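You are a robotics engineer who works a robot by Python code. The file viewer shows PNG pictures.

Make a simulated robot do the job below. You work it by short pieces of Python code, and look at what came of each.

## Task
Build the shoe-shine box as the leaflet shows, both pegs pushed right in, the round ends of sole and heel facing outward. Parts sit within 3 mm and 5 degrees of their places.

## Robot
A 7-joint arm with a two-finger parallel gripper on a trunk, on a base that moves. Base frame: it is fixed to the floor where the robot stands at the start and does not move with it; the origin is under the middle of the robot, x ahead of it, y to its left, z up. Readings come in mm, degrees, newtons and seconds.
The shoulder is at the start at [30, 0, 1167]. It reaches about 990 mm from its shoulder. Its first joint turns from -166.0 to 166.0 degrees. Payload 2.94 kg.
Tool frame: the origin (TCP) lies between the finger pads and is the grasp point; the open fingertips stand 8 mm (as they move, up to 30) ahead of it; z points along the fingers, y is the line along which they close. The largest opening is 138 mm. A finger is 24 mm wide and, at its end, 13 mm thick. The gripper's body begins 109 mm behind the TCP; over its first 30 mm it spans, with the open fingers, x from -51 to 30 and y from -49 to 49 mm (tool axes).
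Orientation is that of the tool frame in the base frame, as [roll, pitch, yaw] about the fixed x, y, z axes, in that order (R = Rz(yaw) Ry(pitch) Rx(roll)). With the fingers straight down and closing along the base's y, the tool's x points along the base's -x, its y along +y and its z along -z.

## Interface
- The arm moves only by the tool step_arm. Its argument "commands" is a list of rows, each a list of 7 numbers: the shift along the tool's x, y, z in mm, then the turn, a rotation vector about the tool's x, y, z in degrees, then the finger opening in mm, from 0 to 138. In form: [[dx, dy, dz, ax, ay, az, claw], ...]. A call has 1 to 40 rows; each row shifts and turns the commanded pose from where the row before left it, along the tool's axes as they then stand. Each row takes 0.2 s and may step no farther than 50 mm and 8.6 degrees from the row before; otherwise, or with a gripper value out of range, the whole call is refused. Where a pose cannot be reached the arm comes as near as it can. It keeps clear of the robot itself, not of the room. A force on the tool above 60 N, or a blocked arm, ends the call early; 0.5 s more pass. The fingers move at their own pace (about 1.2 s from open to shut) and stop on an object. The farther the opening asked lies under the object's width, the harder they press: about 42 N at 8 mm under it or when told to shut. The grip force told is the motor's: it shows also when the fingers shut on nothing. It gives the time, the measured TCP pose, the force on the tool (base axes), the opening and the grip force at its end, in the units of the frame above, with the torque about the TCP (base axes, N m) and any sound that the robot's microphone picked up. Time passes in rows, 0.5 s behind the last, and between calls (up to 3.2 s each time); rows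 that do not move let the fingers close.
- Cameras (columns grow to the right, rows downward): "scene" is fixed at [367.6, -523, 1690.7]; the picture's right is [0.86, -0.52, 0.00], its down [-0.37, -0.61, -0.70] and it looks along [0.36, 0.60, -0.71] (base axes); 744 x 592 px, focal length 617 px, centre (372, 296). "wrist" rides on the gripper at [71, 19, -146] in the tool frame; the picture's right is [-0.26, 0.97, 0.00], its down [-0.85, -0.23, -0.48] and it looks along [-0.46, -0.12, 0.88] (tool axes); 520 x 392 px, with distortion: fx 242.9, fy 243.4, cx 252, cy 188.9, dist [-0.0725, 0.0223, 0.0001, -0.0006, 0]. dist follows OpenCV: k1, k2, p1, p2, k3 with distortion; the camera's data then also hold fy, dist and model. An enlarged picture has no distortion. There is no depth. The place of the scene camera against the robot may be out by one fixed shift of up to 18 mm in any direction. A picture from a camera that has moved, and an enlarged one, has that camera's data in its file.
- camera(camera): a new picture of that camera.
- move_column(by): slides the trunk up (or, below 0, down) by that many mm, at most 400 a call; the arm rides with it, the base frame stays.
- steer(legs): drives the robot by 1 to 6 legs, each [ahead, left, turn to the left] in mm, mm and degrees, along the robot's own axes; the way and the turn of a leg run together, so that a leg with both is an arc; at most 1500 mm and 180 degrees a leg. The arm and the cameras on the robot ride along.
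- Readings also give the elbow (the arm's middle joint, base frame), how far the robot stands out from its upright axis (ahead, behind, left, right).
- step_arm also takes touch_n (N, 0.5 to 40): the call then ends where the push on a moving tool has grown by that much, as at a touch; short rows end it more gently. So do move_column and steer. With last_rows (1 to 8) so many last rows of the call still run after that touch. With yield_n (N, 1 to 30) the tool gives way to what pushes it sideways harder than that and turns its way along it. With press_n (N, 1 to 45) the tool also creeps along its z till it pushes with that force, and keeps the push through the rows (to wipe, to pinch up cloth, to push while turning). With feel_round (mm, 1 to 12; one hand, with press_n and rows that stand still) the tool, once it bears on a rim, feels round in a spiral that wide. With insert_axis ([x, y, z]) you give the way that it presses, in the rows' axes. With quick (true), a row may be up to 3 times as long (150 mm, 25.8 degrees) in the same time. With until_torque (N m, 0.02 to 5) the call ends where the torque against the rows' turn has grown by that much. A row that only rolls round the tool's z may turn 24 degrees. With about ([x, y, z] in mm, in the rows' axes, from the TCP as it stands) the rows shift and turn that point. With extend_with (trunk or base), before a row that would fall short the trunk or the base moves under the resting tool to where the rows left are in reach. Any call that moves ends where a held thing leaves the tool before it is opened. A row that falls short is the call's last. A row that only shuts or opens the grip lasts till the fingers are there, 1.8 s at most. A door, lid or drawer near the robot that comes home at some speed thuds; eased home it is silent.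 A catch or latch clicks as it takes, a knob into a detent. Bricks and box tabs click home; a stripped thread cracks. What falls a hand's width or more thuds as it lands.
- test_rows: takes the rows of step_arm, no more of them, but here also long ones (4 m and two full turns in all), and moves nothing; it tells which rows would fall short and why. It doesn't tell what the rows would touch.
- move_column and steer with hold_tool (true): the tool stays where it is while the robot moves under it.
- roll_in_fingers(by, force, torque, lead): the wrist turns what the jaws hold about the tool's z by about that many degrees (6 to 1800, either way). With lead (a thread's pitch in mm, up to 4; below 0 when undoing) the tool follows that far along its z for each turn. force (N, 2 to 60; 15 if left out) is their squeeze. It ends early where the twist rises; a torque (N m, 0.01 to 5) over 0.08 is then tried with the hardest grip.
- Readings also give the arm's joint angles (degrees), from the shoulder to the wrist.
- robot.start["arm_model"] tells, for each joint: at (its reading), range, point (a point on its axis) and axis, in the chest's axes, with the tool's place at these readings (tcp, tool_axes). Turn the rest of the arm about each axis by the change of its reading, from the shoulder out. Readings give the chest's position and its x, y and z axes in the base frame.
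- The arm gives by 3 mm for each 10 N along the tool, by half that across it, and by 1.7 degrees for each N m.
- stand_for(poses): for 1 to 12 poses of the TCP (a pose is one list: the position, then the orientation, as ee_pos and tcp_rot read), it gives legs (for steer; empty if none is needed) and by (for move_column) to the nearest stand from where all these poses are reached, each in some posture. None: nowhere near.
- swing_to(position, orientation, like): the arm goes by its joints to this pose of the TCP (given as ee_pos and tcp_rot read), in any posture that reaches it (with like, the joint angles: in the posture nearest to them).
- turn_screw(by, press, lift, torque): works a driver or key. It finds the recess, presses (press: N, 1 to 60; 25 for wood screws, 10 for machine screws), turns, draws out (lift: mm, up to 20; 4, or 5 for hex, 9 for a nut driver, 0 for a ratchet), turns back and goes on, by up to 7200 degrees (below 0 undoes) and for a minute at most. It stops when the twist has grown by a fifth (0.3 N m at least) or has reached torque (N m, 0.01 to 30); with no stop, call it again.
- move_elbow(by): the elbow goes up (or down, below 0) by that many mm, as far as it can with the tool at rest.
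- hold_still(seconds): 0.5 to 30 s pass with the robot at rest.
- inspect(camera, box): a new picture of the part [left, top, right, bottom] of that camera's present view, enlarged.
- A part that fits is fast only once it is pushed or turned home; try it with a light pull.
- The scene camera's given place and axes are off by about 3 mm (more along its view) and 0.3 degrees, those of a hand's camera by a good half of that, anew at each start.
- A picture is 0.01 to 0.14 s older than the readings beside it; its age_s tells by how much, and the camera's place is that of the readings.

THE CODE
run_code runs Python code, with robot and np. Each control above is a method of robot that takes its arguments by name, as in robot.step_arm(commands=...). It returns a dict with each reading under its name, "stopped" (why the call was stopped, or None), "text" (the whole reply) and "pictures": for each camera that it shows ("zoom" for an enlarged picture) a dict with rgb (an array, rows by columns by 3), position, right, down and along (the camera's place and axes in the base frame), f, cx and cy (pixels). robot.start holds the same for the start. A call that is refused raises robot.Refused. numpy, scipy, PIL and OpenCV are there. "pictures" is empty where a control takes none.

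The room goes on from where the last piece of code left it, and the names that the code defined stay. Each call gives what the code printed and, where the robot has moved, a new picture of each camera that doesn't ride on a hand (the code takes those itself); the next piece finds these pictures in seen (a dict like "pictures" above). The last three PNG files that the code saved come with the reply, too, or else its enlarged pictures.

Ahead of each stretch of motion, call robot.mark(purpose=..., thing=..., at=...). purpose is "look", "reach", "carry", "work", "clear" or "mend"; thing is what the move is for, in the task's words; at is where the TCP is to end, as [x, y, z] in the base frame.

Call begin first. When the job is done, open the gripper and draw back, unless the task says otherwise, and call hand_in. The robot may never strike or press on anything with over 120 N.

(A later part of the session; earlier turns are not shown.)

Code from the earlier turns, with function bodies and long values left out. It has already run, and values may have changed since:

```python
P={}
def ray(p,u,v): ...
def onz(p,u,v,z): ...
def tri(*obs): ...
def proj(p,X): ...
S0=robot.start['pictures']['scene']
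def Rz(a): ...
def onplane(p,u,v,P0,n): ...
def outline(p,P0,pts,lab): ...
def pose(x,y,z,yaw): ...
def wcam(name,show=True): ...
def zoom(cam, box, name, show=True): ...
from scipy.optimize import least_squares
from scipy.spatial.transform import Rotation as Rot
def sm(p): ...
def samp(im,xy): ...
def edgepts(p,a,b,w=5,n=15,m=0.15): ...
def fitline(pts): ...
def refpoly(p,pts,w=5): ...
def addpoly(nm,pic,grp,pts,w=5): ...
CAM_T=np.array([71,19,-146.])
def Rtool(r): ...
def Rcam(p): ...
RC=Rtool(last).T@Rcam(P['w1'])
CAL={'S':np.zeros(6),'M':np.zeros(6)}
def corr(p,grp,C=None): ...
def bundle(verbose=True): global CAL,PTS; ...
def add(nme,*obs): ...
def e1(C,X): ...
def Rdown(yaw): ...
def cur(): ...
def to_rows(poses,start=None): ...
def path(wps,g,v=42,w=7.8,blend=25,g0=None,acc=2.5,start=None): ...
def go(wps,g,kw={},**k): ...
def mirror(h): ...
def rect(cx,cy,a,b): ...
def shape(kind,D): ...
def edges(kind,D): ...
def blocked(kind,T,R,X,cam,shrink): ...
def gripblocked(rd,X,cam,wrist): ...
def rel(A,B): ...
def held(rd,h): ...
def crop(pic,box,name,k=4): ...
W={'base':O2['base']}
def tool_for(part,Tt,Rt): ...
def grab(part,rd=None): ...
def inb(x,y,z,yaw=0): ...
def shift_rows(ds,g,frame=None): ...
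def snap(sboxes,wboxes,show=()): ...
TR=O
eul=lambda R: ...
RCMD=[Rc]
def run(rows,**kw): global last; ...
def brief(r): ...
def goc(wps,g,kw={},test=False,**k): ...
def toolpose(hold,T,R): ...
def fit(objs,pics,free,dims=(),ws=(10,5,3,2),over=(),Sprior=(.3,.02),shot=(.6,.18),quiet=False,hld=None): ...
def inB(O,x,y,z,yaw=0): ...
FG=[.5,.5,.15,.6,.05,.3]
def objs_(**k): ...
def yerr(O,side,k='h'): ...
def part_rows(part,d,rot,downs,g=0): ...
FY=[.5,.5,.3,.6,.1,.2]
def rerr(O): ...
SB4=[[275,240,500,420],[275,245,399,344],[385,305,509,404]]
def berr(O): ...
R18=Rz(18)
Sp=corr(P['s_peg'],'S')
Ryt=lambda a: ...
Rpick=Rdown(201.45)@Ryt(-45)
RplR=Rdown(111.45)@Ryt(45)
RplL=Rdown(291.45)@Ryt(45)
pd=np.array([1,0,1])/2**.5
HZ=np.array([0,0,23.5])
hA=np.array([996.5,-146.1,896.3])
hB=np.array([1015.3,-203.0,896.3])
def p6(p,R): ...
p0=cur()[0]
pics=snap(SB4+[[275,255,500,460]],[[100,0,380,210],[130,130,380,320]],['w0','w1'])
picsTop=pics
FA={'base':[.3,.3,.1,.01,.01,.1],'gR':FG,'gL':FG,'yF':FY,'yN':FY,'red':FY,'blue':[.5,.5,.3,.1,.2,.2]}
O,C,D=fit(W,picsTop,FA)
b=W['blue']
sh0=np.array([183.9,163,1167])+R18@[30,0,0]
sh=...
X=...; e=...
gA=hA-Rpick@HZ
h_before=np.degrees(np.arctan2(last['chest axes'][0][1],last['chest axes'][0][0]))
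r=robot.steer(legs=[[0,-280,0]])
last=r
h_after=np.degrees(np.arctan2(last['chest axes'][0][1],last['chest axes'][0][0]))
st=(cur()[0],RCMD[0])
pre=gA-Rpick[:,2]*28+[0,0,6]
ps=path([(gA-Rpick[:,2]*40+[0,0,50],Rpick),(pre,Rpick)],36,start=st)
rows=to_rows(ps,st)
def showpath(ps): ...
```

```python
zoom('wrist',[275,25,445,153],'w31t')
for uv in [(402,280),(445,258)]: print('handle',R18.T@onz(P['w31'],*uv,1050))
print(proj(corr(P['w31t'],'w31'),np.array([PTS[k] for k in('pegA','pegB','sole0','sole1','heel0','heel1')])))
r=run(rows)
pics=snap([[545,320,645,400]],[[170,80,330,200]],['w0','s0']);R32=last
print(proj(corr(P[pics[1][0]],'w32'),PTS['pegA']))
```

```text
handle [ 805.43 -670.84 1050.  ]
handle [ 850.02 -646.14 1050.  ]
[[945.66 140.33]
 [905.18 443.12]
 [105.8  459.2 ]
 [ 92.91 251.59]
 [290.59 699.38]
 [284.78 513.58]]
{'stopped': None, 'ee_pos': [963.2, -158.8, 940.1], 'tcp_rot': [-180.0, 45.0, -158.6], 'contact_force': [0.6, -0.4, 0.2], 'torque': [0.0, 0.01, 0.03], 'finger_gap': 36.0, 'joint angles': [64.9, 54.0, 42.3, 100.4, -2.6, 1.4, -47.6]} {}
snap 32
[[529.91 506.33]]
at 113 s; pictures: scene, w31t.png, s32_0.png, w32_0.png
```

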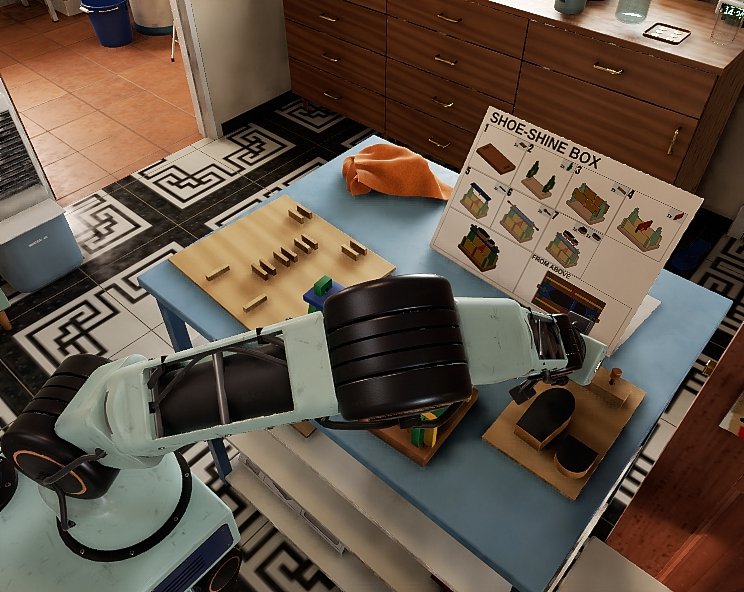

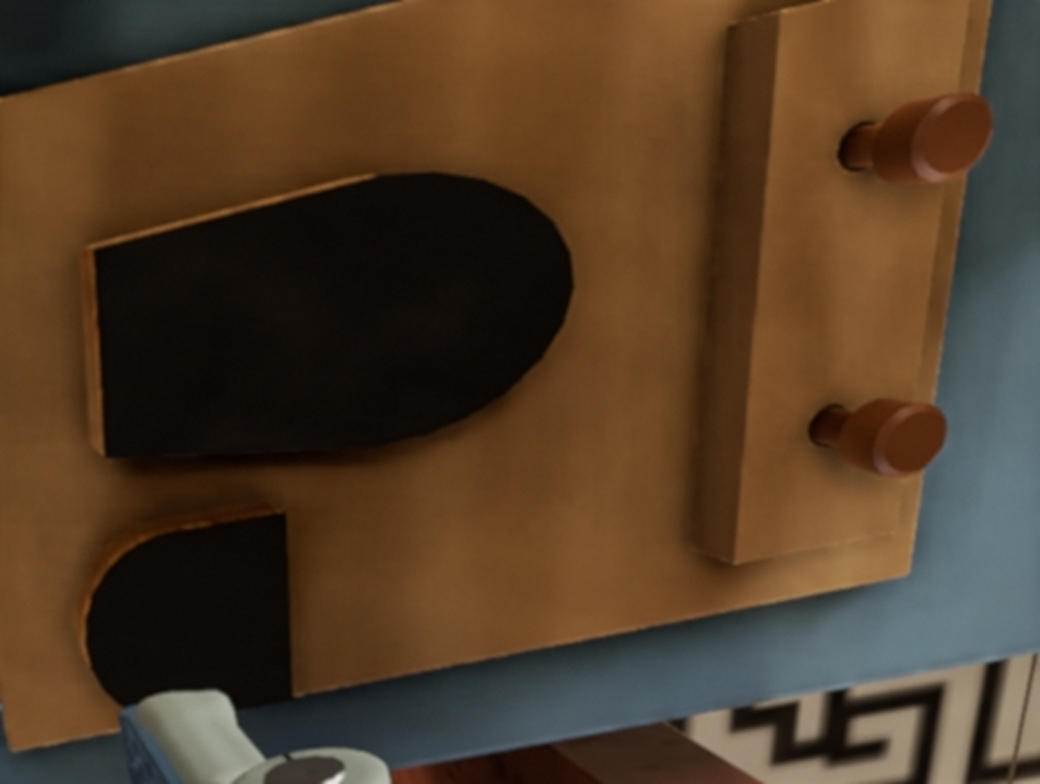

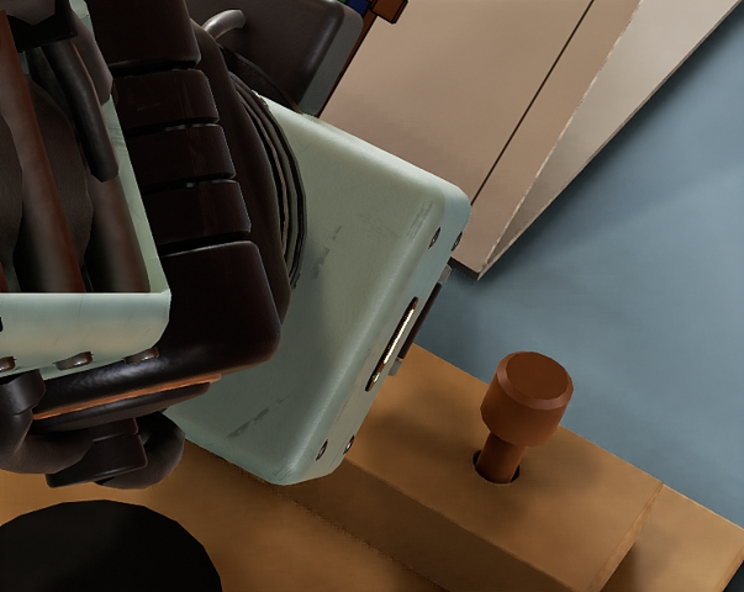

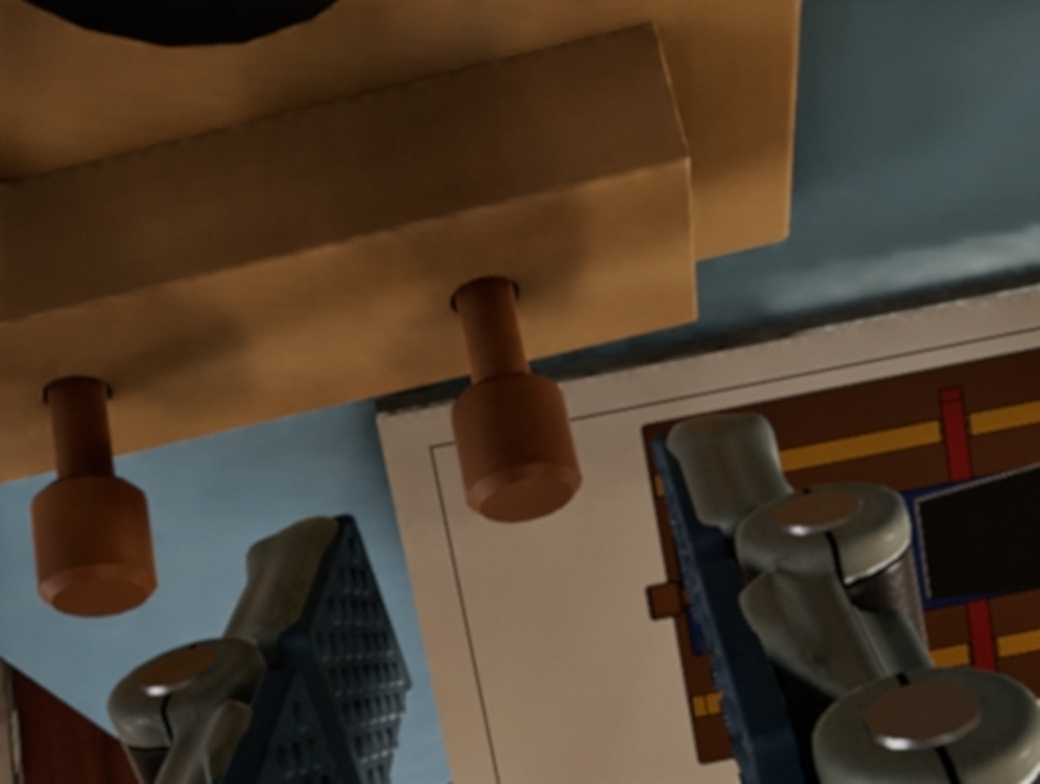

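```python
cw=corr(P['w32_0'],'w32');nb=W['base'][2][:,0]
top=onplane(cw,526,501,PTS['pegA'],nb);print(top,onplane(cw,509,402,PTS['pegA'],nb),onplane(cw,485,297,PTS['pegA'],nb),onplane(cw,503,373,PTS['pegA']-nb*8.6,nb),last['elbow'])
print(tri((cw,526,501),(corr(P['w31t'],'w31'),954,135),(Sp,280,125)),tri((cw,98,597),(corr(P['w31t'],'w31'),914,438),(Sp,535,265)))
hA=np.array([997.0,-146.2,895.8]);gA=hA-Rpick@HZ
goc([(gA,None)],32,v=16)
pics=snap([],[[170,80,330,200]],['w0'])
cw=corr(P[pics[0][0]],pics[0][1]);print(proj(cw,hA+[0,0,7.4]),Rtool(last).T@(hA-last['ee_pos']))
```

```text
[ 996.68 -146.42  902.3 ] [ 996.52 -146.01  887.29] [ 996.64 -146.32  870.4 ] [ 988.19 -148.32  887.64] [525.1, -296.0, 1357.8]
(array([ 998.82, -145.15,  901.15]), [0.65, 0.51, 0.49]) (array([1017.55, -202.49,  901.23]), [1.1, 0.89, 0.53])
{'stopped': None, 'ee_pos': [981.7, -152.4, 911.6], 'tcp_rot': [-180.0, 45.0, -158.6], 'contact_force': [0.4, 1.0, 0.0], 'torque': [0.01, 0.05, 0.01], 'finger_gap': 32.3, 'joint angles': [61.2, 58.3, 40.1, 96.2, -3.1, 0.4, -47.6]} {}
snap 33
[[533.45 649.67]] [-0.5   0.19 22.84]
at 114 s; pictures: scene, w33_0.png
```

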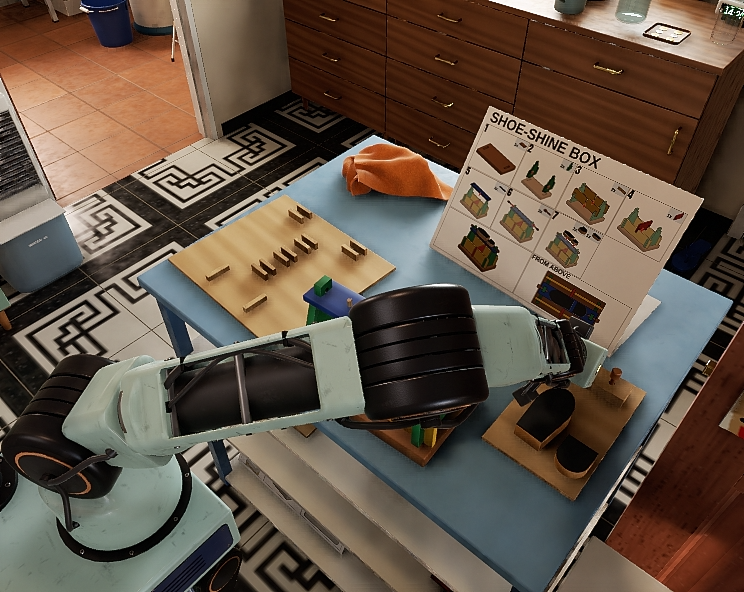

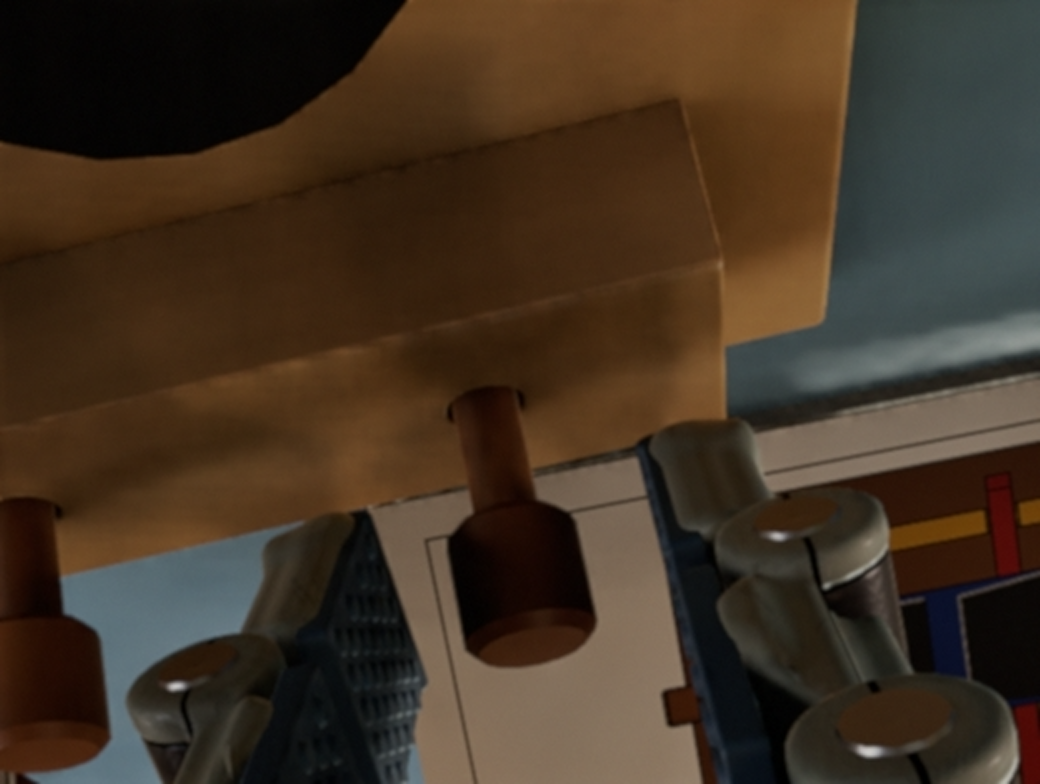

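```python
run([[0,0,0,0,0,0,0]]);Rg=last
pics=snap([],[[170,80,330,200]],['w0'])
assert 14<last['finger_gap']<19
robot.mark(purpose='carry',thing='first peg',at=[float(v) for v in inb(0,-141.5,142.5)[0]-RplR@HZ])
goc([(cur()[0]+[0,0,70],None)],0,v=30)
pics=snap([],[[170,80,330,200]],['w0'])
AM=robot.start['arm_model']
def fk(q,rd=None):
    rd=rd or last;Rc=np.array(rd['chest axes']).T;pc=np.array(rd['chest position'])
    R=np.eye(3);t=np.zeros(3);pts=[];axs=[]
    for i in range(7):
        a=np.array(AM['axis'][i]);p=np.array(AM['point'][i]);pts.append(pc+Rc@(R@p+t));axs.append(Rc@R@a)
        Ri=Rot.from_rotvec(a/np.linalg.norm(a)*(q[i]-AM['at'][i]),degrees=True).as_matrix();t=t+R@(p-Ri@p);R=R@Ri
    return pc+Rc@(R@AM['tcp']+t),Rc@R@np.array(AM['tool_axes']).T,np.array(pts),np.array(axs)
def ikstep(q,p,R,it=8):
    q=np.array(q,float)
    for _ in range(it):
        t,Rq,pts,axs=fk(q);J=np.r_[np.cross(axs,t-pts).T/1000,axs.T];e=np.r_[(p-t)/1000,Rot.from_matrix(R@Rq.T).as_rotvec()]
        q+=np.degrees(J.T@np.linalg.solve(J@J.T+1e-5*np.eye(6),e))
    return q
def segd(a,b,c,d):
    s=np.linspace(0,1,60)[:,None];return np.linalg.norm((a+(b-a)*s)[:,None]-(c+(d-c)*s)[None],axis=2).min()
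def occl(q,X):
    pts=fk(q)[2];c=np.array(S0['position']);return round(segd(X,c,pts[1],pts[3])),round(segd(X,c,pts[3],pts[5]))
print(fk(last['joint angles'])[0],last['ee_pos'])
preR=inb(0,-189,143.5)[0]-RplR@HZ
st=(cur()[0],RCMD[0])
ps=path([(preR+W['base'][2]@[15,-12,4],RplR),(preR,RplR)],0,start=st)
q=last['joint angles']
for p,R,g in ps: q=ikstep(q,p,R);print(q.round(),fk(q)[2][3].round(),occl(q,inb(0,-135,142)[0]))
showpath(ps)
print(robot.test_rows(commands=to_rows(ps,st)))
```

```text
{'stopped': None, 'ee_pos': [981.8, -152.4, 911.6], 'tcp_rot': [-180.0, 45.0, -158.6], 'contact_force': [-0.3, 0.0, -0.1], 'torque': [-0.02, -0.02, -0.03], 'finger_gap': 15.9, 'joint angles': [61.1, 58.3, 40.1, 96.1, -3.0, 0.4, -47.6]} {'mean force': [-0.08, -0.2, -0.03]}
snap 34
{'stopped': None, 'ee_pos': [982.4, -151.7, 978.9], 'tcp_rot': [179.9, 45.0, -158.6], 'contact_force': [0.1, -1.2, 0.4], 'torque': [0.02, 0.02, 0.0], 'finger_gap': 16.0, 'joint angles': [62.0, 49.8, 41.5, 97.1, -1.0, 6.3, -44.6]} {}
snap 35
[ 981.24 -152.38  979.33] [982.4, -151.7, 978.9]
[ 61.  49.  41.  97.  -0.   7. -44.] [ 524. -273. 1382.] (67, 46)
[ 59.  47.  38.  97.   2.  10. -41.] [ 524. -263. 1390.] (79, 57)
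[ 57.  45.  34.  96.   4.  14. -36.] [ 524. -247. 1402.] (98, 72)
[ 53.  42.  29.  94.   7.  21. -29.] [ 524. -229. 1412.] (117, 88)
[ 50.  41.  25.  92.   8.  27. -23.] [ 525. -216. 1418.] (131, 100)
[ 48.  40.  22.  90.   9.  34. -17.] [ 527. -207. 1421.] (140, 108)
[ 46.  40.  19.  87.  10.  41. -11.] [ 530. -202. 1421.] (144, 112)
[45. 41. 17. 84. 10. 48. -5.] [ 533. -200. 1418.] (144, 114)
[44. 41. 15. 81. 11. 55.  1.] [ 538. -200. 1414.] (142, 114)
[44. 43. 14. 78. 12. 61.  6.] [ 543. -201. 1408.] (137, 111)
[44. 44. 12. 75. 13. 67. 11.] [ 548. -205. 1401.] (130, 106)
[44. 46. 11. 73. 15. 73. 16.] [ 553. -210. 1394.] (122, 100)
[45. 47. 10. 70. 16. 79. 21.] [ 557. -215. 1386.] (113, 92)
[46. 49. 10. 68. 18. 84. 25.] [ 561. -222. 1377.] (103, 83)
[46. 50.  9. 67. 20. 89. 30.] [ 563. -229. 1369.] (93, 73)
[48. 52.  8. 65. 22. 93. 35.] [ 565. -237. 1362.] (82, 63)
[49. 52.  8. 66. 23. 95. 38.] [ 563. -242. 1360.] (76, 56)
[49. 51.  8. 70. 24. 94. 38.] [ 557. -243. 1367.] (80, 55)
[49. 50.  8. 71. 24. 93. 38.] [ 555. -242. 1371.] (82, 55)
[ 227. -245.   91.] [  43. -224.  158.] [  16. -245.  307.]
[ 220. -244.   92.] [  40. -219.  167.] [  17. -244.  316.]
[ 208. -242.   93.] [  35. -212.  181.] [  20. -245.  330.]
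[ 194. -240.   95.] [  31. -204.  199.] [  24. -248.  345.]
[ 180. -237.   98.] [  28. -197.  216.] [  29. -253.  359.]
[ 165. -235.  100.] [  27. -193.  233.] [  34. -260.  371.]
[ 151. -232.  103.] [  27. -191.  250.] [  39. -269.  381.]
[ 136. -228.  106.] [  28. -191.  265.] [  43. -280.  388.]
[ 122. -225.  109.] [  29. -192.  279.] [  47. -292.  394.]
[ 108. -222.  112.] [  31. -196.  291.] [  49. -306.  396.]
[  94. -218.  116.] [  33. -201.  302.] [  50. -320.  397.]
[  80. -214.  120.] [  35. -208.  311.] [  49. -335.  395.]
[  67. -211.  124.] [  36. -217.  318.] [  46. -351.  391.]
[  53. -207.  129.] [  37. -226.  323.] [  42. -367.  385.]
[  40. -203.  133.] [  37. -237.  327.] [  35. -382.  377.]
[  27. -200.  138.] [  36. -249.  328.] [  26. -397.  367.]
[  16. -195.  141.] [  32. -256.  327.] [  15. -405.  359.]
[   4. -188.  140.] [  23. -252.  325.] [   4. -401.  354.]
[   0. -184.  139.] [  19. -249.  323.] [   0. -398.  352.]
{'stopped': None, 'text': 'every row is in reach', 'every row is in reach': '', 'pictures': {}}
at 116 s; pictures: scene, w34_0.png, w35_0.png
```

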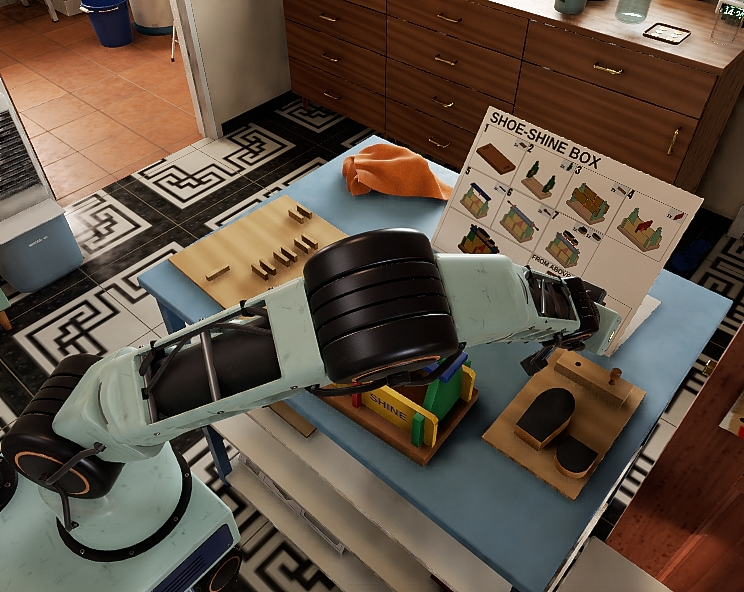

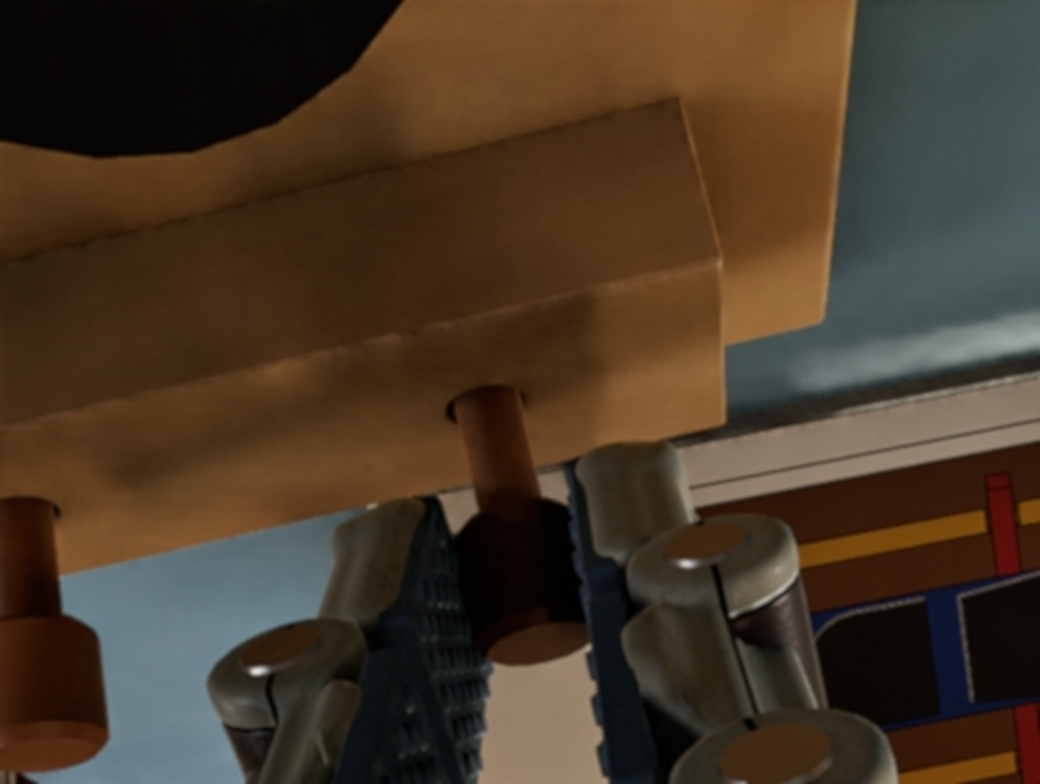

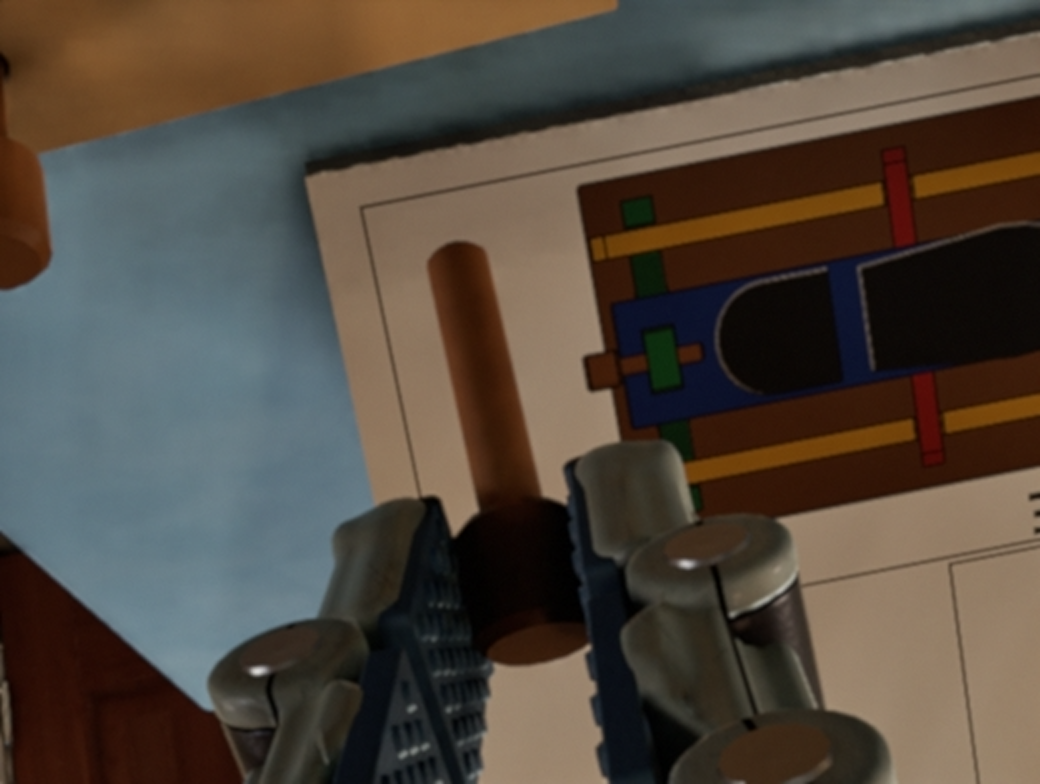

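```python
def toolcam(p):
    q=dict(p);q['position']=CAM_T+RC@CAL['M'][:3];q['right'],q['down'],q['along']=RC.T;return q
print(CAM_T+RC@CAL['M'][:3])
cw=corr(P['w34_0'],'w34')
tip=onplane(cw,457,257,PTS['pegA']+nb*1,nb);top=onplane(cw,534,644,PTS['pegA']+nb*1,nb);print(tip,top)
pegT=[Rtool(Rg).T@(x-Rg['ee_pos']) for x in(top,tip)];print(pegT)
r=run(to_rows(ps,st))
pics=snap([[410,315,534,414]],[[170,60,330,180],[100,0,380,210]],['w0','s0'])
print([W['base'][2].T@(cur()[0]+cur()[1]@x-W['base'][1]) for x in pegT],last['elbow'])
```

```text
[  70.43   19.78 -146.09]
[ 997.52 -145.84  848.99] [ 997.55 -145.91  902.23]
[array([-5.42,  0.3 , 18.67]), array([32.23,  0.37, 56.32])]
{'stopped': None, 'ee_pos': [772.3, -193.1, 1026.9], 'tcp_rot': [-179.8, -45.1, 111.5], 'contact_force': [0.7, 1.5, 1.2], 'torque': [-0.01, -0.01, 0.03], 'finger_gap': 16.0, 'joint angles': [49.8, 49.9, 7.7, 71.8, 23.3, 93.4, 37.6]} {}
snap 36
[array([  -2.8 , -197.37,  142.98]), array([  -2.9 , -144.12,  143.07])] [554.1, -244.1, 1369.7]
at 121 s; pictures: scene, s36_0.png, w36_0.png
```

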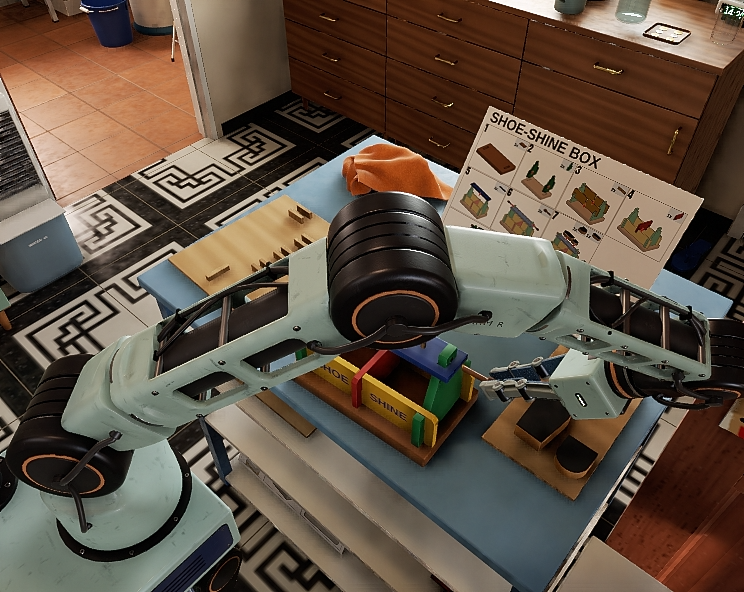

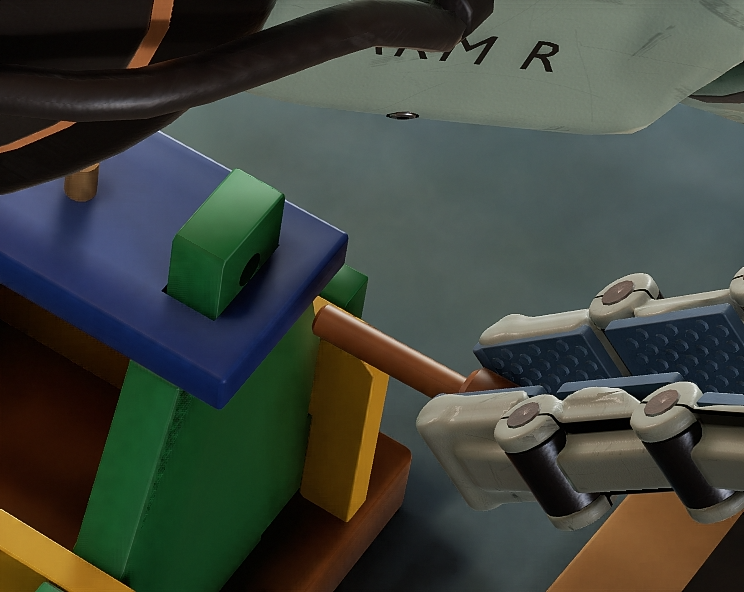

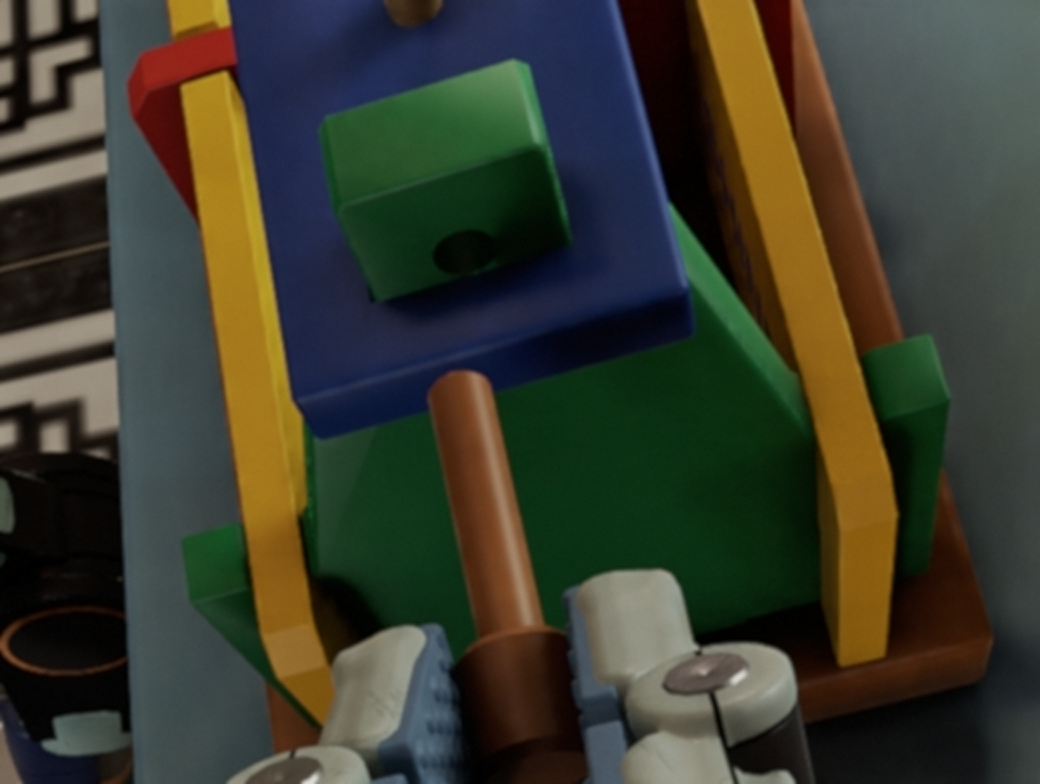

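```python
def pegaxis(pics2,C,A,B,vis=(.08,.62),ws=(9,3),dbg=False):
    """A tip,B head top (world guess). returns point & dir"""
    for w in ws:
        planes=[]
        for pic,g,_ in pics2:
            c=corr(P[pic],g,C);d=(B-A)/np.linalg.norm(B-A);s=np.cross(d,A-c['position']);s/=np.linalg.norm(s);ns=[]
            for sg in(1,-1):
                a,b=proj(c,np.array([A+(B-A)*vis[0]+sg*4*s,A+(B-A)*vis[1]+sg*4*s]))
                L=fitline(edgepts(P[pic],a,b,w,25,0));a=a-L[:2]*(L[:2]@a+L[2]);b=b-L[:2]*(L[:2]@b+L[2])
                n_=np.cross(ray(c,*a)[1],ray(c,*b)[1]);n_/=np.linalg.norm(n_);ns.append(n_*np.sign(n_@s))
            if w==ws[-1]: print(pic,'dia',round(abs((ns[0]-ns[1])@(A+(B-A)*.35-c['position'])),2))
            n_=ns[0]+ns[1];n_/=np.linalg.norm(n_);planes.append((n_,n_@c['position']))
        N=np.array([p[0] for p in planes]);dd=np.array([p[1] for p in planes])
        A=A+np.linalg.lstsq(N,dd-N@A,rcond=None)[0];B=B+np.linalg.lstsq(N,dd-N@B,rcond=None)[0]
    return A,B
def holec(pic,g,C,X,Rg_):
    c=corr(P[pic],g,C)
    for w in(5,3):
        ang=np.linspace(0,2*np.pi,28,endpoint=False);pts=[]
        for a in ang:
            f=lambda a:X+4.5*(np.cos(a)*Rg_[:,0]+np.sin(a)*Rg_[:,2])
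            u=proj(c,np.array([f(a-.05),f(a+.05)]));e=edgepts(P[pic],u[0],u[1],w,1,.5)[0];pts.append(Rg_.T@(onplane(c,*e,X,Rg_[:,1])-X))
        pts=np.array(pts)[:,[0,2]];s=least_squares(lambda x:np.linalg.norm(pts-x[:2],axis=1)-x[2],[0,0,4.5],loss='cauchy',f_scale=.2).x
        X=X+Rg_@[s[0],0,s[1]]
    print(pic,'hole r',s[2].round(2));return c,*proj(c,X)[0]
FS={k:[.2,.2,.15,.1,.05,.1] for k in ('gR','gL','yF','yN','red','blue')}
def pegstate(pics,gk,vis=(.08,.62),over=(),usehole=True):
    O,C,D=fit(W,pics,FS,quiet=True,over=over,shot=(.8,.2));g=O[gk];sg=-1 if gk=='gR' else 1
    print('cam',C[pics[1][1]])
    H=g[1]+g[2]@[0,sg*6.85,142.5];Rb=W['base'][2]
    if usehole:
        ob=[holec(p[0],p[1],C,H,g[2]) for p in (pics[:2] if gk=='gR' else pics[1:2])]
        if len(ob)==2: H2,e=tri(*ob);print('hole tri',Rb.T@(H2-H),e);H=H2
        else: H2=onplane(*ob[0],H,g[2][:,1]);print('hole',Rb.T@(H2-H));H=H+Rb[:,0]*(Rb[:,0]@(H2-H))
    c0=corr(P[pics[1][0]],'none');c1=corr(P[pics[1][0]],pics[1][1],C)
    B,A=[c1['position']+Rcam(c1)@Rcam(c0).T@(cur()[0]+cur()[1]@x-c0['position']) for x in pegT]
    print('by hand: tip',Rb.T@(A-H),'top',Rb.T@(B-H))
    A,B=pegaxis(pics[:2],C,A,B,vis)
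    print('seen: tip',Rb.T@(A-H),'top',Rb.T@(B-H),'bar top',(O['blue'][1]+O['blue'][2]@[0,sg*130,0]-H)[2].round(2))
    return A,B,H
A,B,H=pegstate(pics,'gR',over=[pics[1][0]])
```

```text
cam [-0.8   1.17 -0.3   0.12 -0.08  0.1 ]
s36_0 hole r 4.32
w36_0 hole r 4.3
hole tri [-0.2  -0.43  0.27] [0.23, 0.23]
by hand: tip [ -2.96 -20.     0.53] top [ -2.77 -73.24   0.37]
s36_0 dia 7.8
w36_0 dia 8.31
seen: tip [ -4.17 -19.98   2.86] top [ -3.46 -73.21   2.9 ] bar top -5.18
at 121 s; pictures: o_w36_0.png
```

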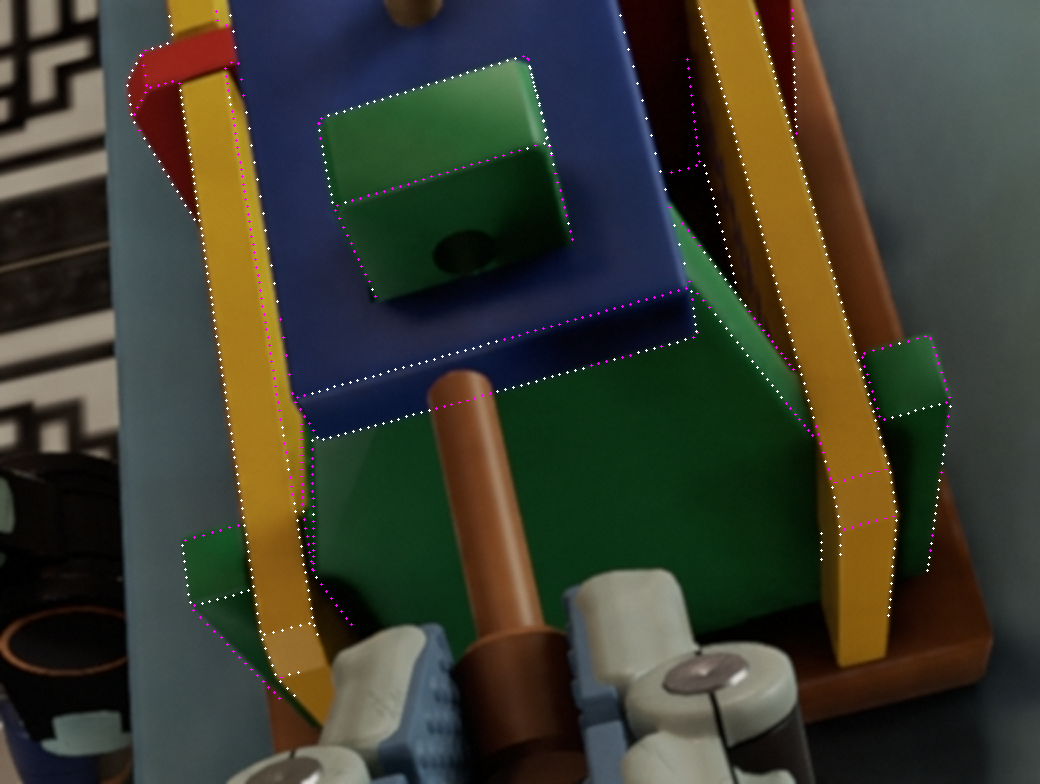

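```python
pegT0=pegT
pegT=[cur()[1].T@(x-cur()[0]) for x in(B,A)]
r=run(shift_rows([(1.8,4,-.9),(1.6,4,-.8),(.3,4,0),(0,3.5,0)],0),touch_n=3)
PB=([[410,315,534,414]],[[170,60,330,180],[100,0,380,210]])
pics=snap(*PB,['w0','s0'])
A,B,H=pegstate(pics,'gR')
```

```text
{'stopped': None, 'ee_pos': [771.3, -176.1, 1027.0], 'tcp_rot': [-179.8, -45.1, 111.5], 'contact_force': [0.1, -0.1, 0.3], 'torque': [-0.01, 0.01, 0.01], 'finger_gap': 16.0, 'joint angles': [48.8, 48.6, 8.1, 74.5, 23.9, 91.4, 38.1]} {}
snap 37
cam [-1.19  1.99 -0.87 -0.13 -0.18  0.07]
s37_0 hole r 4.34
w37_0 hole r 4.22
hole tri [-0.19 -0.43  0.43] [0.19, 0.19]
by hand: tip [ 0.97 -1.95  1.51] top [  1.74 -55.16   1.72]
s37_0 dia 7.77
w37_0 dia 8.25
seen: tip [ 0.78 -1.95  1.54] top [  1.52 -55.17   1.77] bar top -5.3
at 122 s; pictures: scene, s37_0.png, w37_0.png
```

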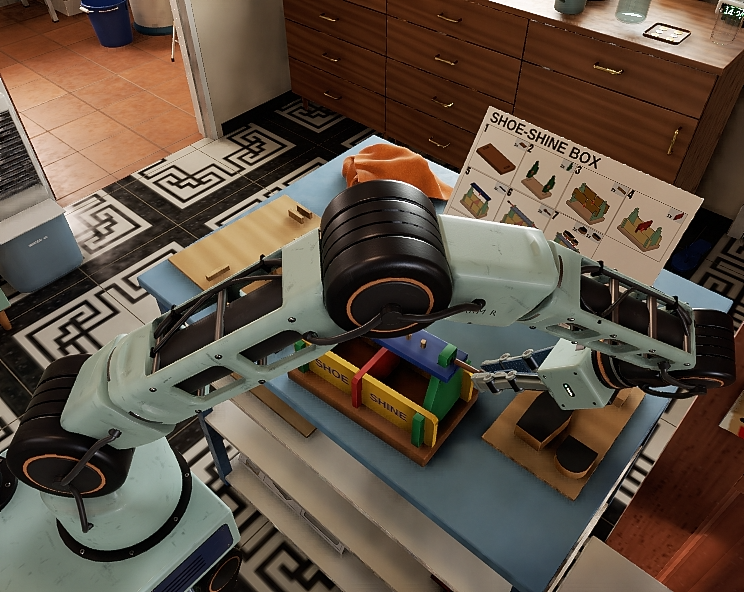

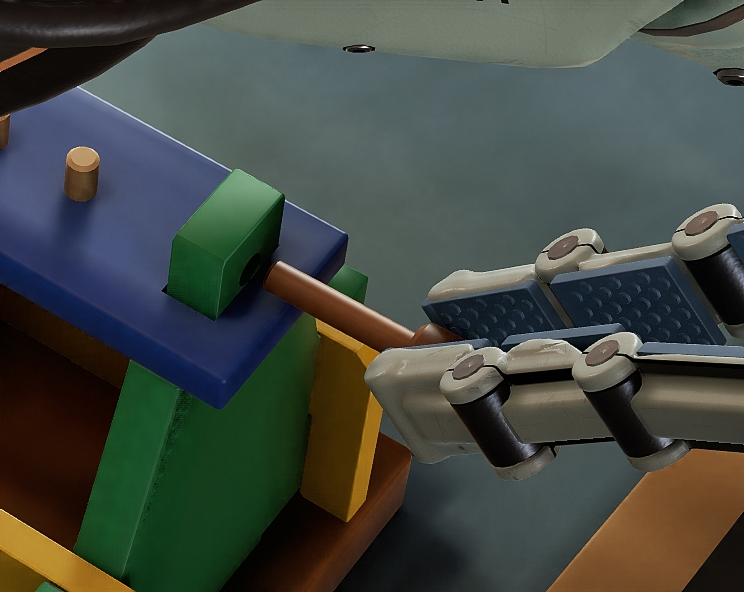

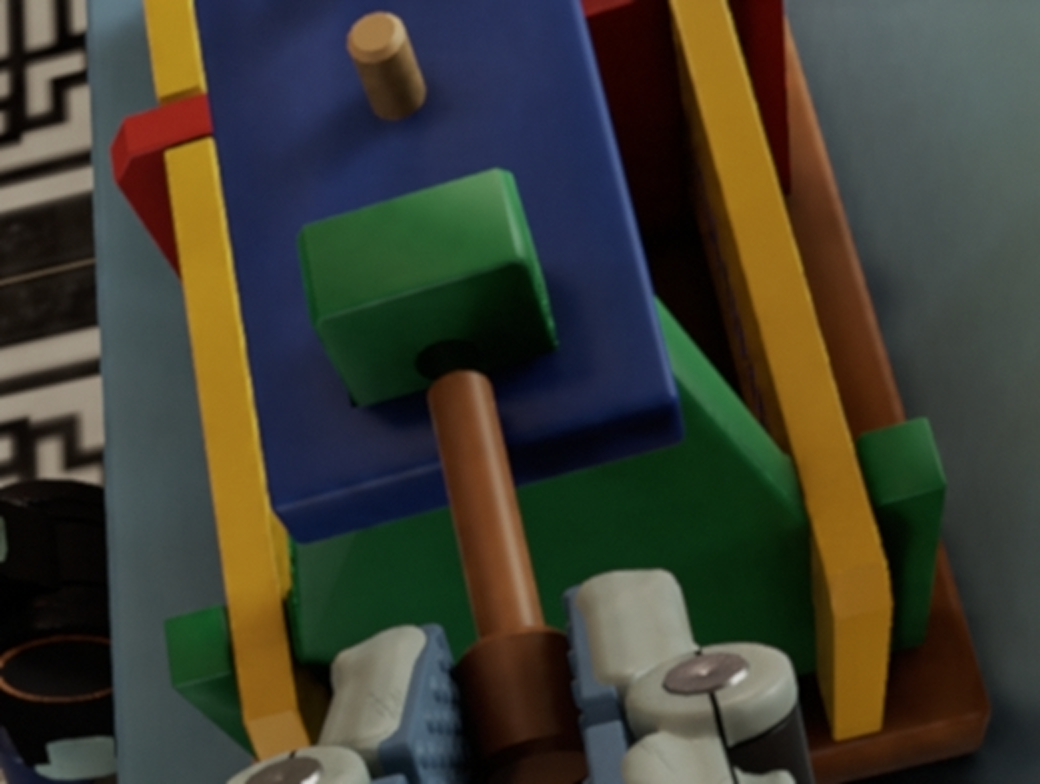

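```python
r=run(shift_rows([(-.6,1.6,-1.4)],0),touch_n=3)
pics=snap(*PB,['w0'])
A,B,H=pegstate(pics,'gR',usehole=False)
```

```text
{'stopped': None, 'ee_pos': [767.7, -175.1, 1025.9], 'tcp_rot': [-179.8, -45.1, 111.5], 'contact_force': [1.1, -0.2, 0.5], 'torque': [0.03, -0.03, 0.0], 'finger_gap': 16.0, 'joint angles': [48.8, 48.4, 8.1, 75.2, 23.9, 91.1, 37.9]} {}
snap 38
cam [-2.58  1.57  0.84 -0.   -0.15  0.07]
by hand: tip [-3.7   0.4   2.89] top [ -2.93 -52.83   2.99]
s38_0 dia 7.75
w38_0 dia 8.25
seen: tip [-2.86  0.42  3.75] top [ -2.36 -52.79   4.67] bar top -4.88
at 122 s; pictures: scene, w38_0.png
```

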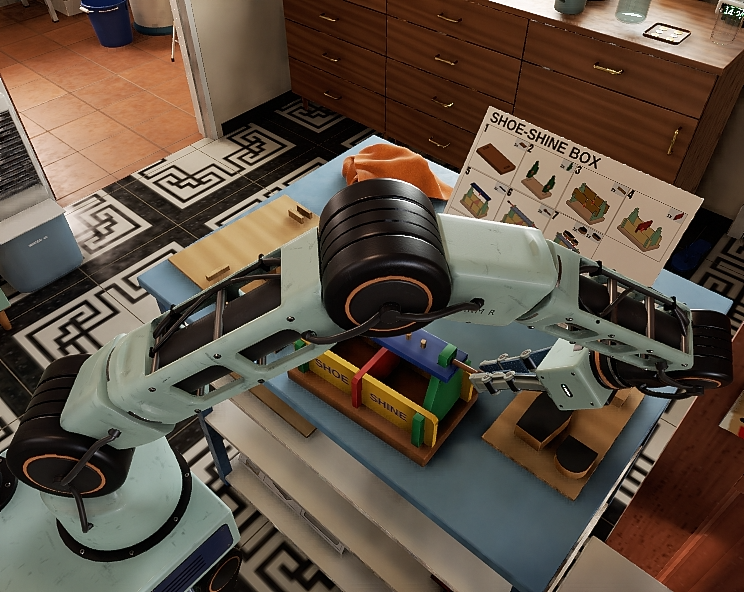

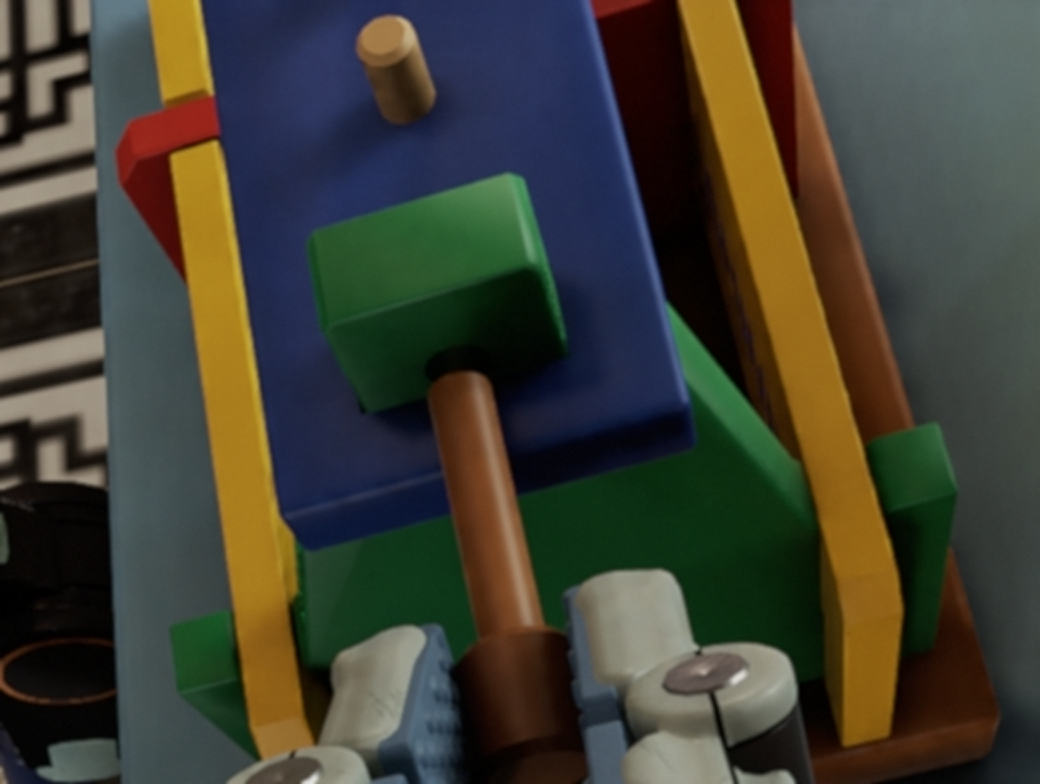

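```python
_,C37,_=fit(W,[('s37_0','S',last),('w37_0','w37',last),('w37_1','w37',last)],FS,quiet=True,shot=(.8,.2))
def seed(prev_pic,prev_g,Cp,pic,g,d):
    c=corr(P[prev_pic],prev_g,Cp);c0=corr(P[pic],'none')
    CAL[g]=np.r_[c['position']+W['base'][2]@np.array(d,float)-c0['position'],Rot.from_matrix(Rcam(c)@Rcam(c0).T).as_rotvec(degrees=True)];print('seed',CAL[g])
seed('w37_0','w37',C37,'w38_0','w38',(-1.1,1.6,-1.1))
A,B,H=pegstate(pics,'gR',usehole=False,over=['w38_0','s38_0'])
```

```text
seed [-2.64  1.3   0.92 -0.02 -0.18  0.  ]
cam [-3.03  2.01  1.09 -0.12 -0.24  0.06]
by hand: tip [-3.73  0.54  2.79] top [ -2.97 -52.68   3.02]
s38_0 dia 7.74
w38_0 dia 8.37
seen: tip [-2.83  0.56  3.73] top [ -2.61 -52.65   5.04] bar top -4.87
at 122 s; pictures: o_w38_0.png, o_s38_0.png
```

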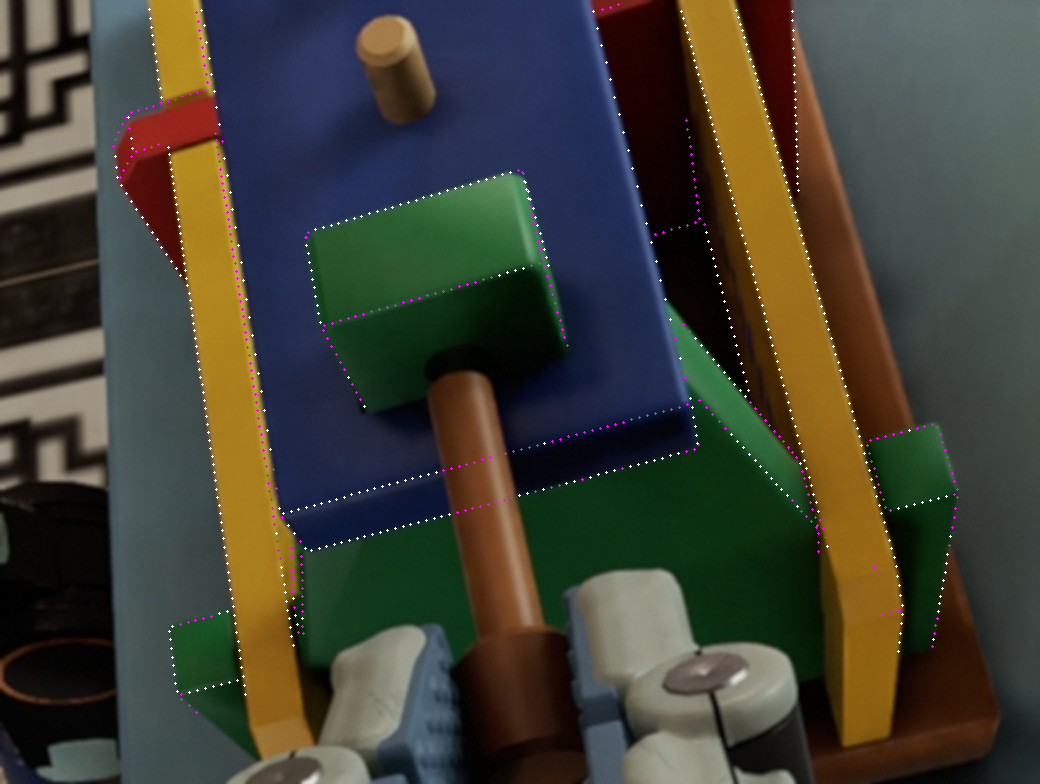

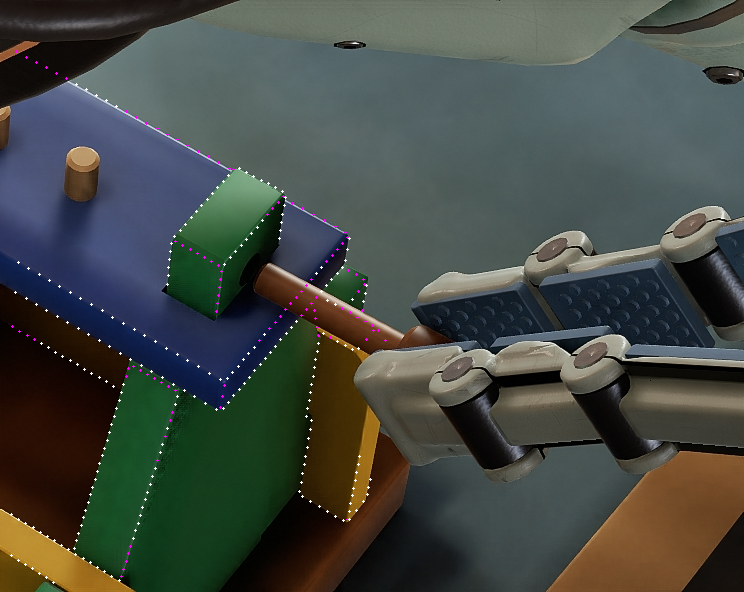

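```python
def pegstate(pics,gk,vis=(.08,.62),over=(),usehole=True,Hoff=(0,0,0),scene=True):
    global pegC,Clast
    O,C,D=fit(W,pics,FS,quiet=True,over=over,shot=(1,.2),ws=(14,8,5,3,2));g=O[gk];sg=-1 if gk=='gR' else 1;Clast=C
    print('cam',C[pics[1][1]])
    Rb=W['base'][2];H=g[1]+g[2]@[0,sg*6.85,142.5]+Rb@np.array(Hoff,float)
    if usehole:
        ob=[holec(p[0],p[1],C,H,g[2]) for p in (pics[:2] if gk=='gR' else pics[1:2])]
        if len(ob)==2: H2,e=tri(*ob);print('hole tri',Rb.T@(H2-H),e);H=H2
        else: H2=onplane(*ob[0],H,g[2][:,1]);print('hole',Rb.T@(H2-H));H=H+Rb[:,0]*(Rb[:,0]@(H2-H))
    c1=corr(P[pics[1][0]],pics[1][1],C)
    B,A=[c1['position']+Rcam(c1)@x for x in pegC]
    print('by hand: tip',Rb.T@(A-H),'top',Rb.T@(B-H))
    if scene:
        A,B=pegaxis(pics[:2],C,A,B,vis)
        print('seen: tip',Rb.T@(A-H),'top',Rb.T@(B-H),'bar top',(O['blue'][1]+O['blue'][2]@[0,sg*130,0]-H)[2].round(2))
    return A,B,H
cw=corr(P['w34_0'],'w34');pegC=[Rcam(cw).T@(x-cw['position']) for x in(top,tip)];print(pegC)
A,B,H=pegstate([('s37_0','S',last),('w37_0','w37',last),('w37_1','w37',last)],'gR',usehole=False,Hoff=(-.2,-.4,.2))
A,B,H=pegstate(pics,'gR',usehole=False,Hoff=(-.2,-.4,.2))
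```

```text
[array([  0.18,  -7.63, 180.87]), array([ -9.6 , -57.54, 196.64])]
cam [-1.15  1.78 -0.88 -0.06 -0.15  0.05]
by hand: tip [ 0.49 -4.41 -0.16] top [  0.5  -57.65  -0.17]
s37_0 dia 7.77
w37_0 dia 8.26
seen: tip [ 0.82 -4.39  1.77] top [  1.54 -57.62   1.99] bar top -5.07
cam [-3.05  2.02  1.1  -0.12 -0.25  0.06]
by hand: tip [-0.79 -2.32 -1.18] top [ -0.74 -55.56  -1.1 ]
s38_0 dia 7.78
w38_0 dia 8.25
seen: tip [-0.45 -2.29  0.77] top [  0.3  -55.52   1.16] bar top -5.07
at 122 s; pictures: none, as the robot has not moved
```

```python
robot.mark(purpose='work',thing='first peg',at=[float(v) for v in cur()[0]+W['base'][2]@[0,28.6,-.7]])
r=run(shift_rows([(.2,1,-.6),(0,1,0),(0,1,0),(0,1,0),(0,1.5,0),(0,2,0),(0,2.5,0)],0),touch_n=3.5)
pics=snap(*PB,['w0'])
A,B,H=pegstate(pics,'gR',usehole=False,Hoff=(-.2,-.4,.2),vis=(.25,.62))
```

```text
{'stopped': None, 'ee_pos': [767.0, -164.3, 1025.4], 'tcp_rot': [-179.8, -45.1, 111.5], 'contact_force': [-1.7, -0.2, 0.5], 'torque': [-0.02, 0.01, 0.02], 'finger_gap': 16.0, 'joint angles': [48.3, 47.5, 8.3, 77.0, 24.2, 89.9, 38.0]} {}
snap 39
cam [-3.2   1.29 -0.62  0.14 -0.03  0.03]
by hand: tip [ 0.09  6.79 -1.73] top [  0.08 -46.45  -1.83]
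s39_0 dia 7.81
w39_0 dia 8.25
seen: tip [ 0.43  6.83 -0.03] top [  1.17 -46.39   0.81] bar top -5.02
at 124 s; pictures: scene, w39_0.png
```

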